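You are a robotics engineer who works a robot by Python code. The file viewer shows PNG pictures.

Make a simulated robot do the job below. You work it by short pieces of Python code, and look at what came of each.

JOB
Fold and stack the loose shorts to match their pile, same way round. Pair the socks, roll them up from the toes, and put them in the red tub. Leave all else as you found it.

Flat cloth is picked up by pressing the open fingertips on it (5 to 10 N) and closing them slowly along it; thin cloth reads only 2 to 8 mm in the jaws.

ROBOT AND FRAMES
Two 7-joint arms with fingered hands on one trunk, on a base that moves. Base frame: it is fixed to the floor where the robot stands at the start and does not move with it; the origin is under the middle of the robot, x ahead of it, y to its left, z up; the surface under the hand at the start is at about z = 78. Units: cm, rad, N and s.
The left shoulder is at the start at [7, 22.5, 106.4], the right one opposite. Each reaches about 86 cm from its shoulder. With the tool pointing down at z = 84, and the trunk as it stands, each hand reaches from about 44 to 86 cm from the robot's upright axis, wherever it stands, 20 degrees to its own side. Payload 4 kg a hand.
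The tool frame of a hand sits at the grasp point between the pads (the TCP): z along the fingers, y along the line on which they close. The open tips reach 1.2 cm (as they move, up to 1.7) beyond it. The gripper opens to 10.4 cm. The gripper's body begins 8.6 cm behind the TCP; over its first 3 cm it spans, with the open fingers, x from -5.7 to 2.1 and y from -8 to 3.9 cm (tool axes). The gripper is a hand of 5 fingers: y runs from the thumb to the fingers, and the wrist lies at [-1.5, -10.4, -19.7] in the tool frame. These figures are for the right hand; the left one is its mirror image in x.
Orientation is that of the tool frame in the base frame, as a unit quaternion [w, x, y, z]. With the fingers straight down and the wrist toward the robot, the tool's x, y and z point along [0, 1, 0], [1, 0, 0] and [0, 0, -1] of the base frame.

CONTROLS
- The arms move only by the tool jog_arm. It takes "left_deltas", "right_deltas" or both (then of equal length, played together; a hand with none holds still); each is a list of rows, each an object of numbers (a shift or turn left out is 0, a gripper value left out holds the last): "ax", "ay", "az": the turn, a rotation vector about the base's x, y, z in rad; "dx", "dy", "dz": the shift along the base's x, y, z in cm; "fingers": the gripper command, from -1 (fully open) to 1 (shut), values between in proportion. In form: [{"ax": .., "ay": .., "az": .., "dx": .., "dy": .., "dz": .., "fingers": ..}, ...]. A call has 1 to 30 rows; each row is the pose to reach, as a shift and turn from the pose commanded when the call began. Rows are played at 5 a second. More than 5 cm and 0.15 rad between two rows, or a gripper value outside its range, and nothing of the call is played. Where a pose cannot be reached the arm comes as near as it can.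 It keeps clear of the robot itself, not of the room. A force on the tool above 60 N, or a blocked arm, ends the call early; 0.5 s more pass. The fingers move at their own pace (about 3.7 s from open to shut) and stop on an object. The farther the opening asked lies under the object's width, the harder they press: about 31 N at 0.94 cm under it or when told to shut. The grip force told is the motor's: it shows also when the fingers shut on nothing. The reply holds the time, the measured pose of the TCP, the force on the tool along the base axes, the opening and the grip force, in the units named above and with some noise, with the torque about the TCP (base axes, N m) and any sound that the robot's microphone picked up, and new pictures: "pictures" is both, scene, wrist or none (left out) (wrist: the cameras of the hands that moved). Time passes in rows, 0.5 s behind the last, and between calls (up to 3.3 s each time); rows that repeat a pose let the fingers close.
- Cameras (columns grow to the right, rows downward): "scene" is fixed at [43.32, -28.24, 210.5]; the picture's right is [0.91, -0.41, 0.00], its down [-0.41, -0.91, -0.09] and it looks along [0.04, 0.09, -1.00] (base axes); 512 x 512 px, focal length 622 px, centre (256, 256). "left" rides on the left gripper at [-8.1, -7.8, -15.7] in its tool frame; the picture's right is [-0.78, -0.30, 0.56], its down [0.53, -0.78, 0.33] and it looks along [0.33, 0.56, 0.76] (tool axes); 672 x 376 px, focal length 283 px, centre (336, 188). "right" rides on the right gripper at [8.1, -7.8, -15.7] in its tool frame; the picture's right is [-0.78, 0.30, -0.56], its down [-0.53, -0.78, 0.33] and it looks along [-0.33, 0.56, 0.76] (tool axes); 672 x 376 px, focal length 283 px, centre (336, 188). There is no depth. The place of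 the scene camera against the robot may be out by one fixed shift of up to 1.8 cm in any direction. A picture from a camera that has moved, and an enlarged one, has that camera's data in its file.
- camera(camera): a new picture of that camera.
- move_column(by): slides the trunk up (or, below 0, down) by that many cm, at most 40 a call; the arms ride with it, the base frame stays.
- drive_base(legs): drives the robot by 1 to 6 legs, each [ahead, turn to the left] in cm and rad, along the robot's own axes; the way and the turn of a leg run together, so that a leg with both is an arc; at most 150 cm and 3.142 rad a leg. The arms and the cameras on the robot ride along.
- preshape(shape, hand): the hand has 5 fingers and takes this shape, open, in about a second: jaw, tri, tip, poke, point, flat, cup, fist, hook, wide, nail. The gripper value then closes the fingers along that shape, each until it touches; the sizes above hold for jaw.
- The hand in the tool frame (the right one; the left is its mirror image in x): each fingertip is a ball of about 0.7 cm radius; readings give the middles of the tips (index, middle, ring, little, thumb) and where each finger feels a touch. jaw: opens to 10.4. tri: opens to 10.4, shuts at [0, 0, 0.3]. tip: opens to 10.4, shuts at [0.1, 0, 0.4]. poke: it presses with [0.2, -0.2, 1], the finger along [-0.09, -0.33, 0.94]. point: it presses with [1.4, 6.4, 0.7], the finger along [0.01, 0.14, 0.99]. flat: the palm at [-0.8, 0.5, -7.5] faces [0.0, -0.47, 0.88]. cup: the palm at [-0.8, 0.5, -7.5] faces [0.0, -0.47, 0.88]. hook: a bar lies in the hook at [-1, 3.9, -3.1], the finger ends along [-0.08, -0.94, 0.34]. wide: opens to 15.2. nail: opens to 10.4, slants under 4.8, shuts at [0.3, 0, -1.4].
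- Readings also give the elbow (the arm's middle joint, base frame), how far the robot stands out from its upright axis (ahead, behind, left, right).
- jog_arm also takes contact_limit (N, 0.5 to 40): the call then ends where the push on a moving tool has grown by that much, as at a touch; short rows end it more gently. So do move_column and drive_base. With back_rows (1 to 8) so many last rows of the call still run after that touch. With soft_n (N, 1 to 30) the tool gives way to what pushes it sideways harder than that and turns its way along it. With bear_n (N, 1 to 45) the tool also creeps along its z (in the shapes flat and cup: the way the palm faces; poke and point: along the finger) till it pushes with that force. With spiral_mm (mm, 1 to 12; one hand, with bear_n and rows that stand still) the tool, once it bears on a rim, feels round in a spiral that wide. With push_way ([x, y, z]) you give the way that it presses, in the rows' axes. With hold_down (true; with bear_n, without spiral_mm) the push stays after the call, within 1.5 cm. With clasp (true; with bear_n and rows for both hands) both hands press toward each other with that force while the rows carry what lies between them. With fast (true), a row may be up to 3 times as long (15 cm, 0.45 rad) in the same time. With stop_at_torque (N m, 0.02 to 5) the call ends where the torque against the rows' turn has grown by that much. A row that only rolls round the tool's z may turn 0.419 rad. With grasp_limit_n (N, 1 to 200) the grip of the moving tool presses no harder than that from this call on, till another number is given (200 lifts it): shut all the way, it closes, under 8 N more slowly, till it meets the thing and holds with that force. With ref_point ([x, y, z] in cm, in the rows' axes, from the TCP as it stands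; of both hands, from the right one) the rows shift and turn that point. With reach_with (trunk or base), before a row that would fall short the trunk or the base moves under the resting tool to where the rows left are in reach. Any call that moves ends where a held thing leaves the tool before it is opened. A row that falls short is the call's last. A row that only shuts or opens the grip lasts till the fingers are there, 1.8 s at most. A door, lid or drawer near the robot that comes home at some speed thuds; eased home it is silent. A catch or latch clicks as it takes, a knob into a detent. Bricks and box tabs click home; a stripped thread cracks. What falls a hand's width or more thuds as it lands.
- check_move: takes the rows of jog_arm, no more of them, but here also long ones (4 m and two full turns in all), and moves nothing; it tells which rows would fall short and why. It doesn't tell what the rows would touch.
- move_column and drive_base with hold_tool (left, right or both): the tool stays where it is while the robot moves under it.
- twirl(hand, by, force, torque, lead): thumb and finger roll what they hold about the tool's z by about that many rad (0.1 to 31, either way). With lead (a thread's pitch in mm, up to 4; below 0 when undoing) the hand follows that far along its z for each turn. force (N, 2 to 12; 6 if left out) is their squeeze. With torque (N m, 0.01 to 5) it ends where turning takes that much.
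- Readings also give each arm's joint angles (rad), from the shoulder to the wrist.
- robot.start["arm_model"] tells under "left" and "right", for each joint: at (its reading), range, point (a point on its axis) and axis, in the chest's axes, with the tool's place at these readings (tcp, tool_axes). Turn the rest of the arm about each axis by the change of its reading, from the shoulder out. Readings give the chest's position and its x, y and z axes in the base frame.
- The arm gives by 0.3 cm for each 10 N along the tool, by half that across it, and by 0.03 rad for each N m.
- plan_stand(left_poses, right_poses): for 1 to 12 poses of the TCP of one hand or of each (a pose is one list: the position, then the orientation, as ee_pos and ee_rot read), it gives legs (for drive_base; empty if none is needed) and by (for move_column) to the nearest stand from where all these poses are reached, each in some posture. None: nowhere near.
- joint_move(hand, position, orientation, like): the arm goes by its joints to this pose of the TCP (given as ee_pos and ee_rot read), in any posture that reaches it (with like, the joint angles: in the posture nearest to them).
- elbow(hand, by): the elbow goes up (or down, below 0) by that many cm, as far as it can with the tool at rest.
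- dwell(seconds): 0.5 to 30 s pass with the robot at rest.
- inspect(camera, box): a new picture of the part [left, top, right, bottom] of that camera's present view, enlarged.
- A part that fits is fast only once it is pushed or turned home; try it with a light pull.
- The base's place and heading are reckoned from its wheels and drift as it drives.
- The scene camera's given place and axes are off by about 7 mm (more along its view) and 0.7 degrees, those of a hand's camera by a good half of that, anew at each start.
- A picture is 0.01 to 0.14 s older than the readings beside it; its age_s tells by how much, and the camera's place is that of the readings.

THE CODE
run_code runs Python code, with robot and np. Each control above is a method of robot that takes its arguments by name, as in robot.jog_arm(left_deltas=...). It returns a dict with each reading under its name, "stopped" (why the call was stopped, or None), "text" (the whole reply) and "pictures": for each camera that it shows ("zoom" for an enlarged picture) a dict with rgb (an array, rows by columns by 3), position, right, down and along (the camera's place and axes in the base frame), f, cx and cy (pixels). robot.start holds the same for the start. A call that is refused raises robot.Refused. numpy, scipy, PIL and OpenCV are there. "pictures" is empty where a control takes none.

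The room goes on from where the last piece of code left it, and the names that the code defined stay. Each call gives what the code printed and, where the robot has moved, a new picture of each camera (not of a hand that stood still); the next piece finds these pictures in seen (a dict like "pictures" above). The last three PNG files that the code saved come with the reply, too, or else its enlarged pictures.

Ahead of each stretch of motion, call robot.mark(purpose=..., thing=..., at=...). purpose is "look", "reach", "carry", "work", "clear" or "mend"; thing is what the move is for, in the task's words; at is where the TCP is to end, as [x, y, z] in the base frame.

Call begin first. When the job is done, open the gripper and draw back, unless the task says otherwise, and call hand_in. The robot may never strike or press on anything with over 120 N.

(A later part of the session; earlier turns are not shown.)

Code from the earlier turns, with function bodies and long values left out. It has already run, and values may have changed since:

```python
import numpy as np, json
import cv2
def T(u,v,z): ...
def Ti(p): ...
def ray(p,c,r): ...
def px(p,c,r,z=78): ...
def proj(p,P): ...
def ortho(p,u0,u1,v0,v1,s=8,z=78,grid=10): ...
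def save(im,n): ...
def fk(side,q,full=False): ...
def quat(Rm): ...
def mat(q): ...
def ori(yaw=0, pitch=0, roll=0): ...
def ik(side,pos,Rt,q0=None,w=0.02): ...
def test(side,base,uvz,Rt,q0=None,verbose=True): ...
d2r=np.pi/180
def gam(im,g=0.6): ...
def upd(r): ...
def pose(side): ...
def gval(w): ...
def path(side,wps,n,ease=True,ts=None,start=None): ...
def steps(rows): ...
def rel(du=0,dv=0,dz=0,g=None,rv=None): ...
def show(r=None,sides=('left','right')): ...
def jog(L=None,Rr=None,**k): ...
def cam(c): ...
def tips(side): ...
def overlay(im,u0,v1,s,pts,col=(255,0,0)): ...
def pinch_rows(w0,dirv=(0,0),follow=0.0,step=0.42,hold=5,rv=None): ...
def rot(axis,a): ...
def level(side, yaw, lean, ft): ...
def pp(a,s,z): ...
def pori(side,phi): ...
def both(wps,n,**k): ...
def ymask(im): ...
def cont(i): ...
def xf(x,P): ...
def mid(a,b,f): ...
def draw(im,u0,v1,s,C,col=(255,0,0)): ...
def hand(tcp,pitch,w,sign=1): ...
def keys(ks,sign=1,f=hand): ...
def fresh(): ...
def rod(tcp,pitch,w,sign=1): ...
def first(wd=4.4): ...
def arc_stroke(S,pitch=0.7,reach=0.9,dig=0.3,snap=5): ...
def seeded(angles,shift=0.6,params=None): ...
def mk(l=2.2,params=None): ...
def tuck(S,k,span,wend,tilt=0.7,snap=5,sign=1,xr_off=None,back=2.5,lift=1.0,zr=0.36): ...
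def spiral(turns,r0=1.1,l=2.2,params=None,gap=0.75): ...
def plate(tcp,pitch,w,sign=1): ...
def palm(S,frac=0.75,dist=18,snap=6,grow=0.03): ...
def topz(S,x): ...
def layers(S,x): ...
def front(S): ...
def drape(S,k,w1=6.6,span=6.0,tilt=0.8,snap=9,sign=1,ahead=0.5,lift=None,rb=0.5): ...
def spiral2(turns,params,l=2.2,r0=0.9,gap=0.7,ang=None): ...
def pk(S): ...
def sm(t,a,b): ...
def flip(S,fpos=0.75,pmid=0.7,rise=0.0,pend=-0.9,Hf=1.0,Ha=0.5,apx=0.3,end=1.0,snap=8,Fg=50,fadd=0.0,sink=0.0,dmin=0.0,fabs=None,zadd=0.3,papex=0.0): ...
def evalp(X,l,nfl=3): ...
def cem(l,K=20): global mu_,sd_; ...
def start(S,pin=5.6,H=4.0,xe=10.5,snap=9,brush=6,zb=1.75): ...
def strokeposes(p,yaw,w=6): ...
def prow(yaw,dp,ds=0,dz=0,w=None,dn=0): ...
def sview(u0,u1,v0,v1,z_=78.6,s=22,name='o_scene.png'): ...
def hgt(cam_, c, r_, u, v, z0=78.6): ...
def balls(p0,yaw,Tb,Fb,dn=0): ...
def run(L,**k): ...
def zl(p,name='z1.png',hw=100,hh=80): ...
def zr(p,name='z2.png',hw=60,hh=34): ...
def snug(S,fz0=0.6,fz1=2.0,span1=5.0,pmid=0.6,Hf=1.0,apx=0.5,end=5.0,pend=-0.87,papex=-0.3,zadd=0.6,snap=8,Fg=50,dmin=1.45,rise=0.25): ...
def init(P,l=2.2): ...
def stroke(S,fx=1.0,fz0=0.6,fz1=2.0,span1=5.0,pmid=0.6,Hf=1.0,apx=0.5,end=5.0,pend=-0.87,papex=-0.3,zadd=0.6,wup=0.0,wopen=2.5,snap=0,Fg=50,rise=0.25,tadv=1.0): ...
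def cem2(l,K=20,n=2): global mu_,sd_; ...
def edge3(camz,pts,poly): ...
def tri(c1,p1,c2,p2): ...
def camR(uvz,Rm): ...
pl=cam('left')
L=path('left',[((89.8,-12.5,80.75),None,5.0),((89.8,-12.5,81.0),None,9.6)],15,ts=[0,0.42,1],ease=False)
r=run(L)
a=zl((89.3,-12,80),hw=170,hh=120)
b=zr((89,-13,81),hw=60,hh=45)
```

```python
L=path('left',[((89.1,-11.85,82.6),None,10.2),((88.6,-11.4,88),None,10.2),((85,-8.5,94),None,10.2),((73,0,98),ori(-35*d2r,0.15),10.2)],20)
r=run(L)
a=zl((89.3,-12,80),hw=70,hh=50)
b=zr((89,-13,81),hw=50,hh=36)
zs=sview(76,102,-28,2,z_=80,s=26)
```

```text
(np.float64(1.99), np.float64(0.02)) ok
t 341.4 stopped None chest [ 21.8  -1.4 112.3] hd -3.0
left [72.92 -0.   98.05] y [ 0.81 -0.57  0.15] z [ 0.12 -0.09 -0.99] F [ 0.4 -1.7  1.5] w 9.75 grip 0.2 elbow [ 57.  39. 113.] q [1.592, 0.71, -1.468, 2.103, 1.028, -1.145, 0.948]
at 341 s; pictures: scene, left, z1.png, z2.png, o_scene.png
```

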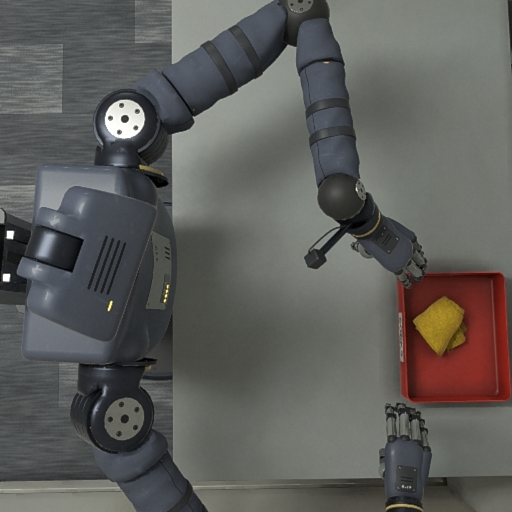

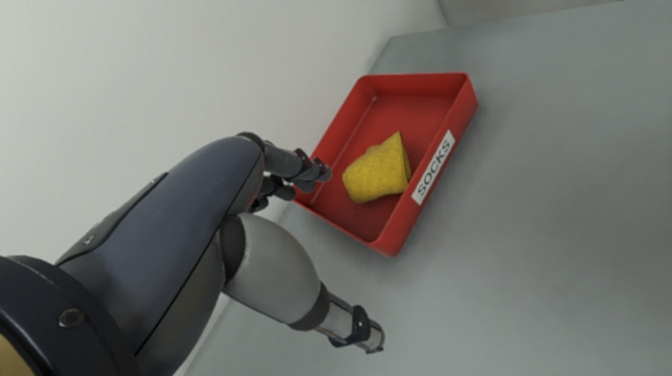

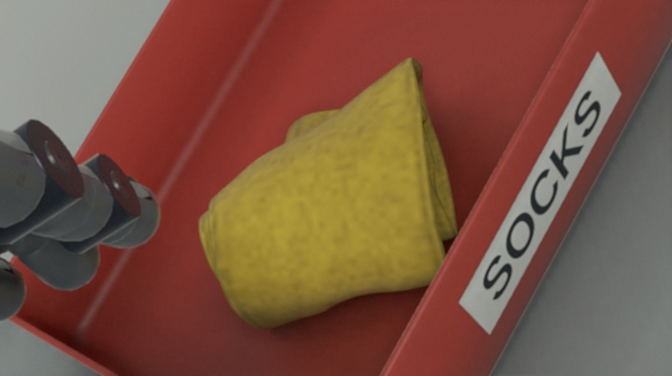

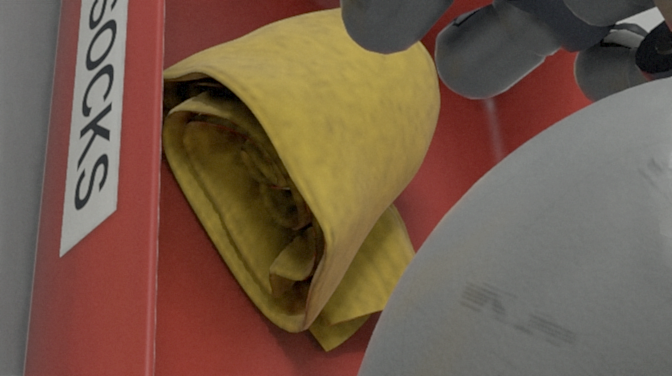

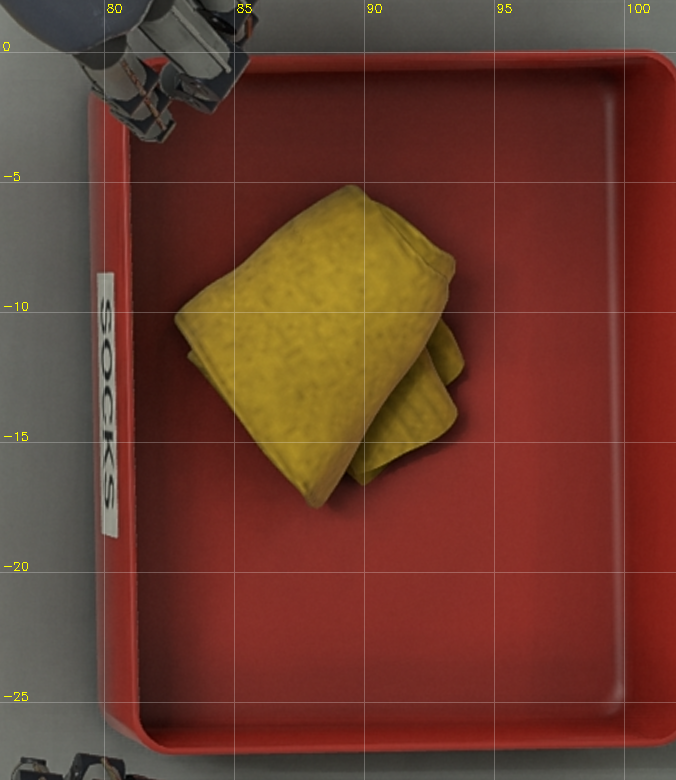

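```python
old=cv2.imread('o_scene.png').astype(int)
b=zr((66,85,82),name='z2.png',hw=70,hh=40)
a=zr((89,-13,81),name='z1.png',hw=50,hh=36)
zs=sview(76,102,-28,2,z_=80,s=26)
new=cv2.imread('o_scene.png').astype(int)
m=lambda im:(im[...,1]>75)&(im[...,0]<60)&(im[...,2]>80)&(im[...,1]>0.7*im[...,2])
print(m(old).sum()/26**2,m(new).sum()/26**2,(m(old)^m(new)).sum()/26**2)
show()
```

```text
78.5828402366864 78.62573964497041 0.27366863905325445
t 341.4 stopped None chest [ 21.8  -1.4 112.3] hd -3.0
left [72.92 -0.   98.05] y [ 0.81 -0.57  0.15] z [ 0.12 -0.09 -0.99] F [ 0.4 -1.7  1.5] w 9.75 grip 0.2 elbow [ 57.  39. 113.] q [1.592, 0.71, -1.468, 2.103, 1.028, -1.145, 0.948]
right [ 73.53 -29.99  96.04] y [0.13 0.93 0.34] z [ 0.05  0.34 -0.94] F [-0.2  0.5  0.3] w 7.25 grip 0.0 elbow [ 43. -52. 103.] q [0.998, 0.988, -0.744, 1.459, 2.126, -1.426, -1.127]
at 341 s; pictures: z2.png, z1.png, o_scene.png
```

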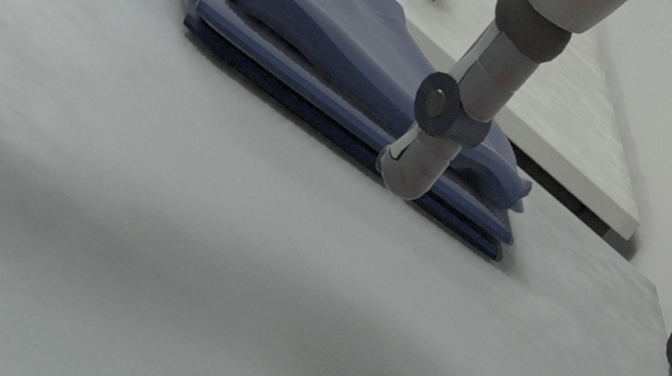

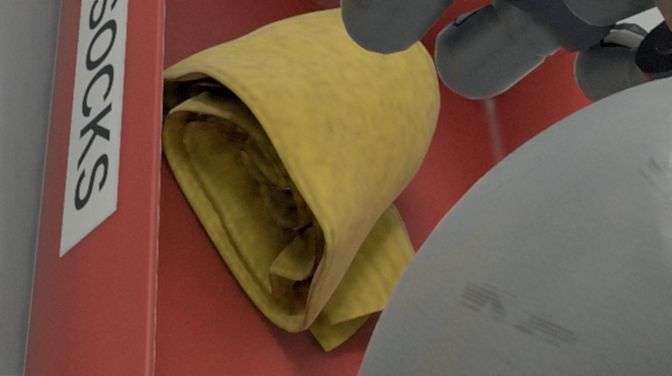

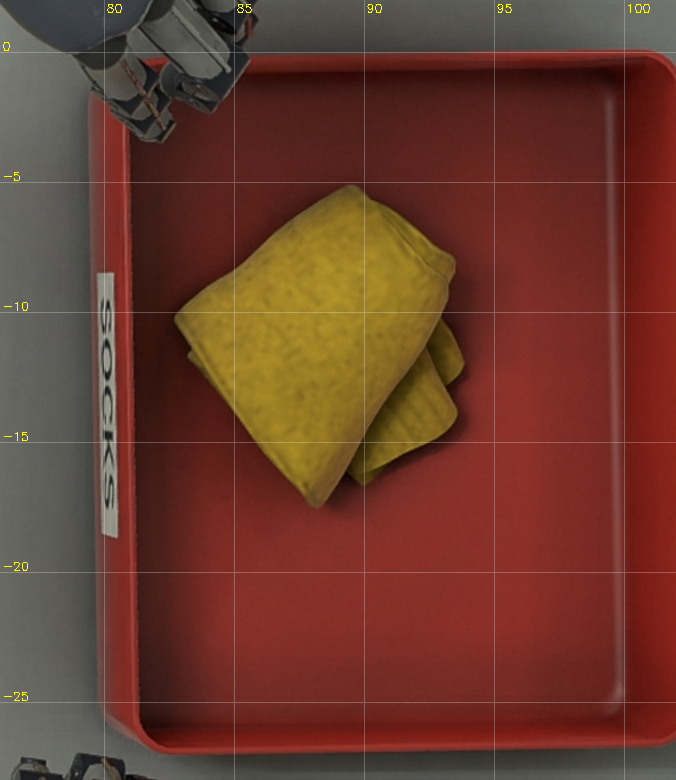

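Request:
hand_in()

```text
Handed in.
```

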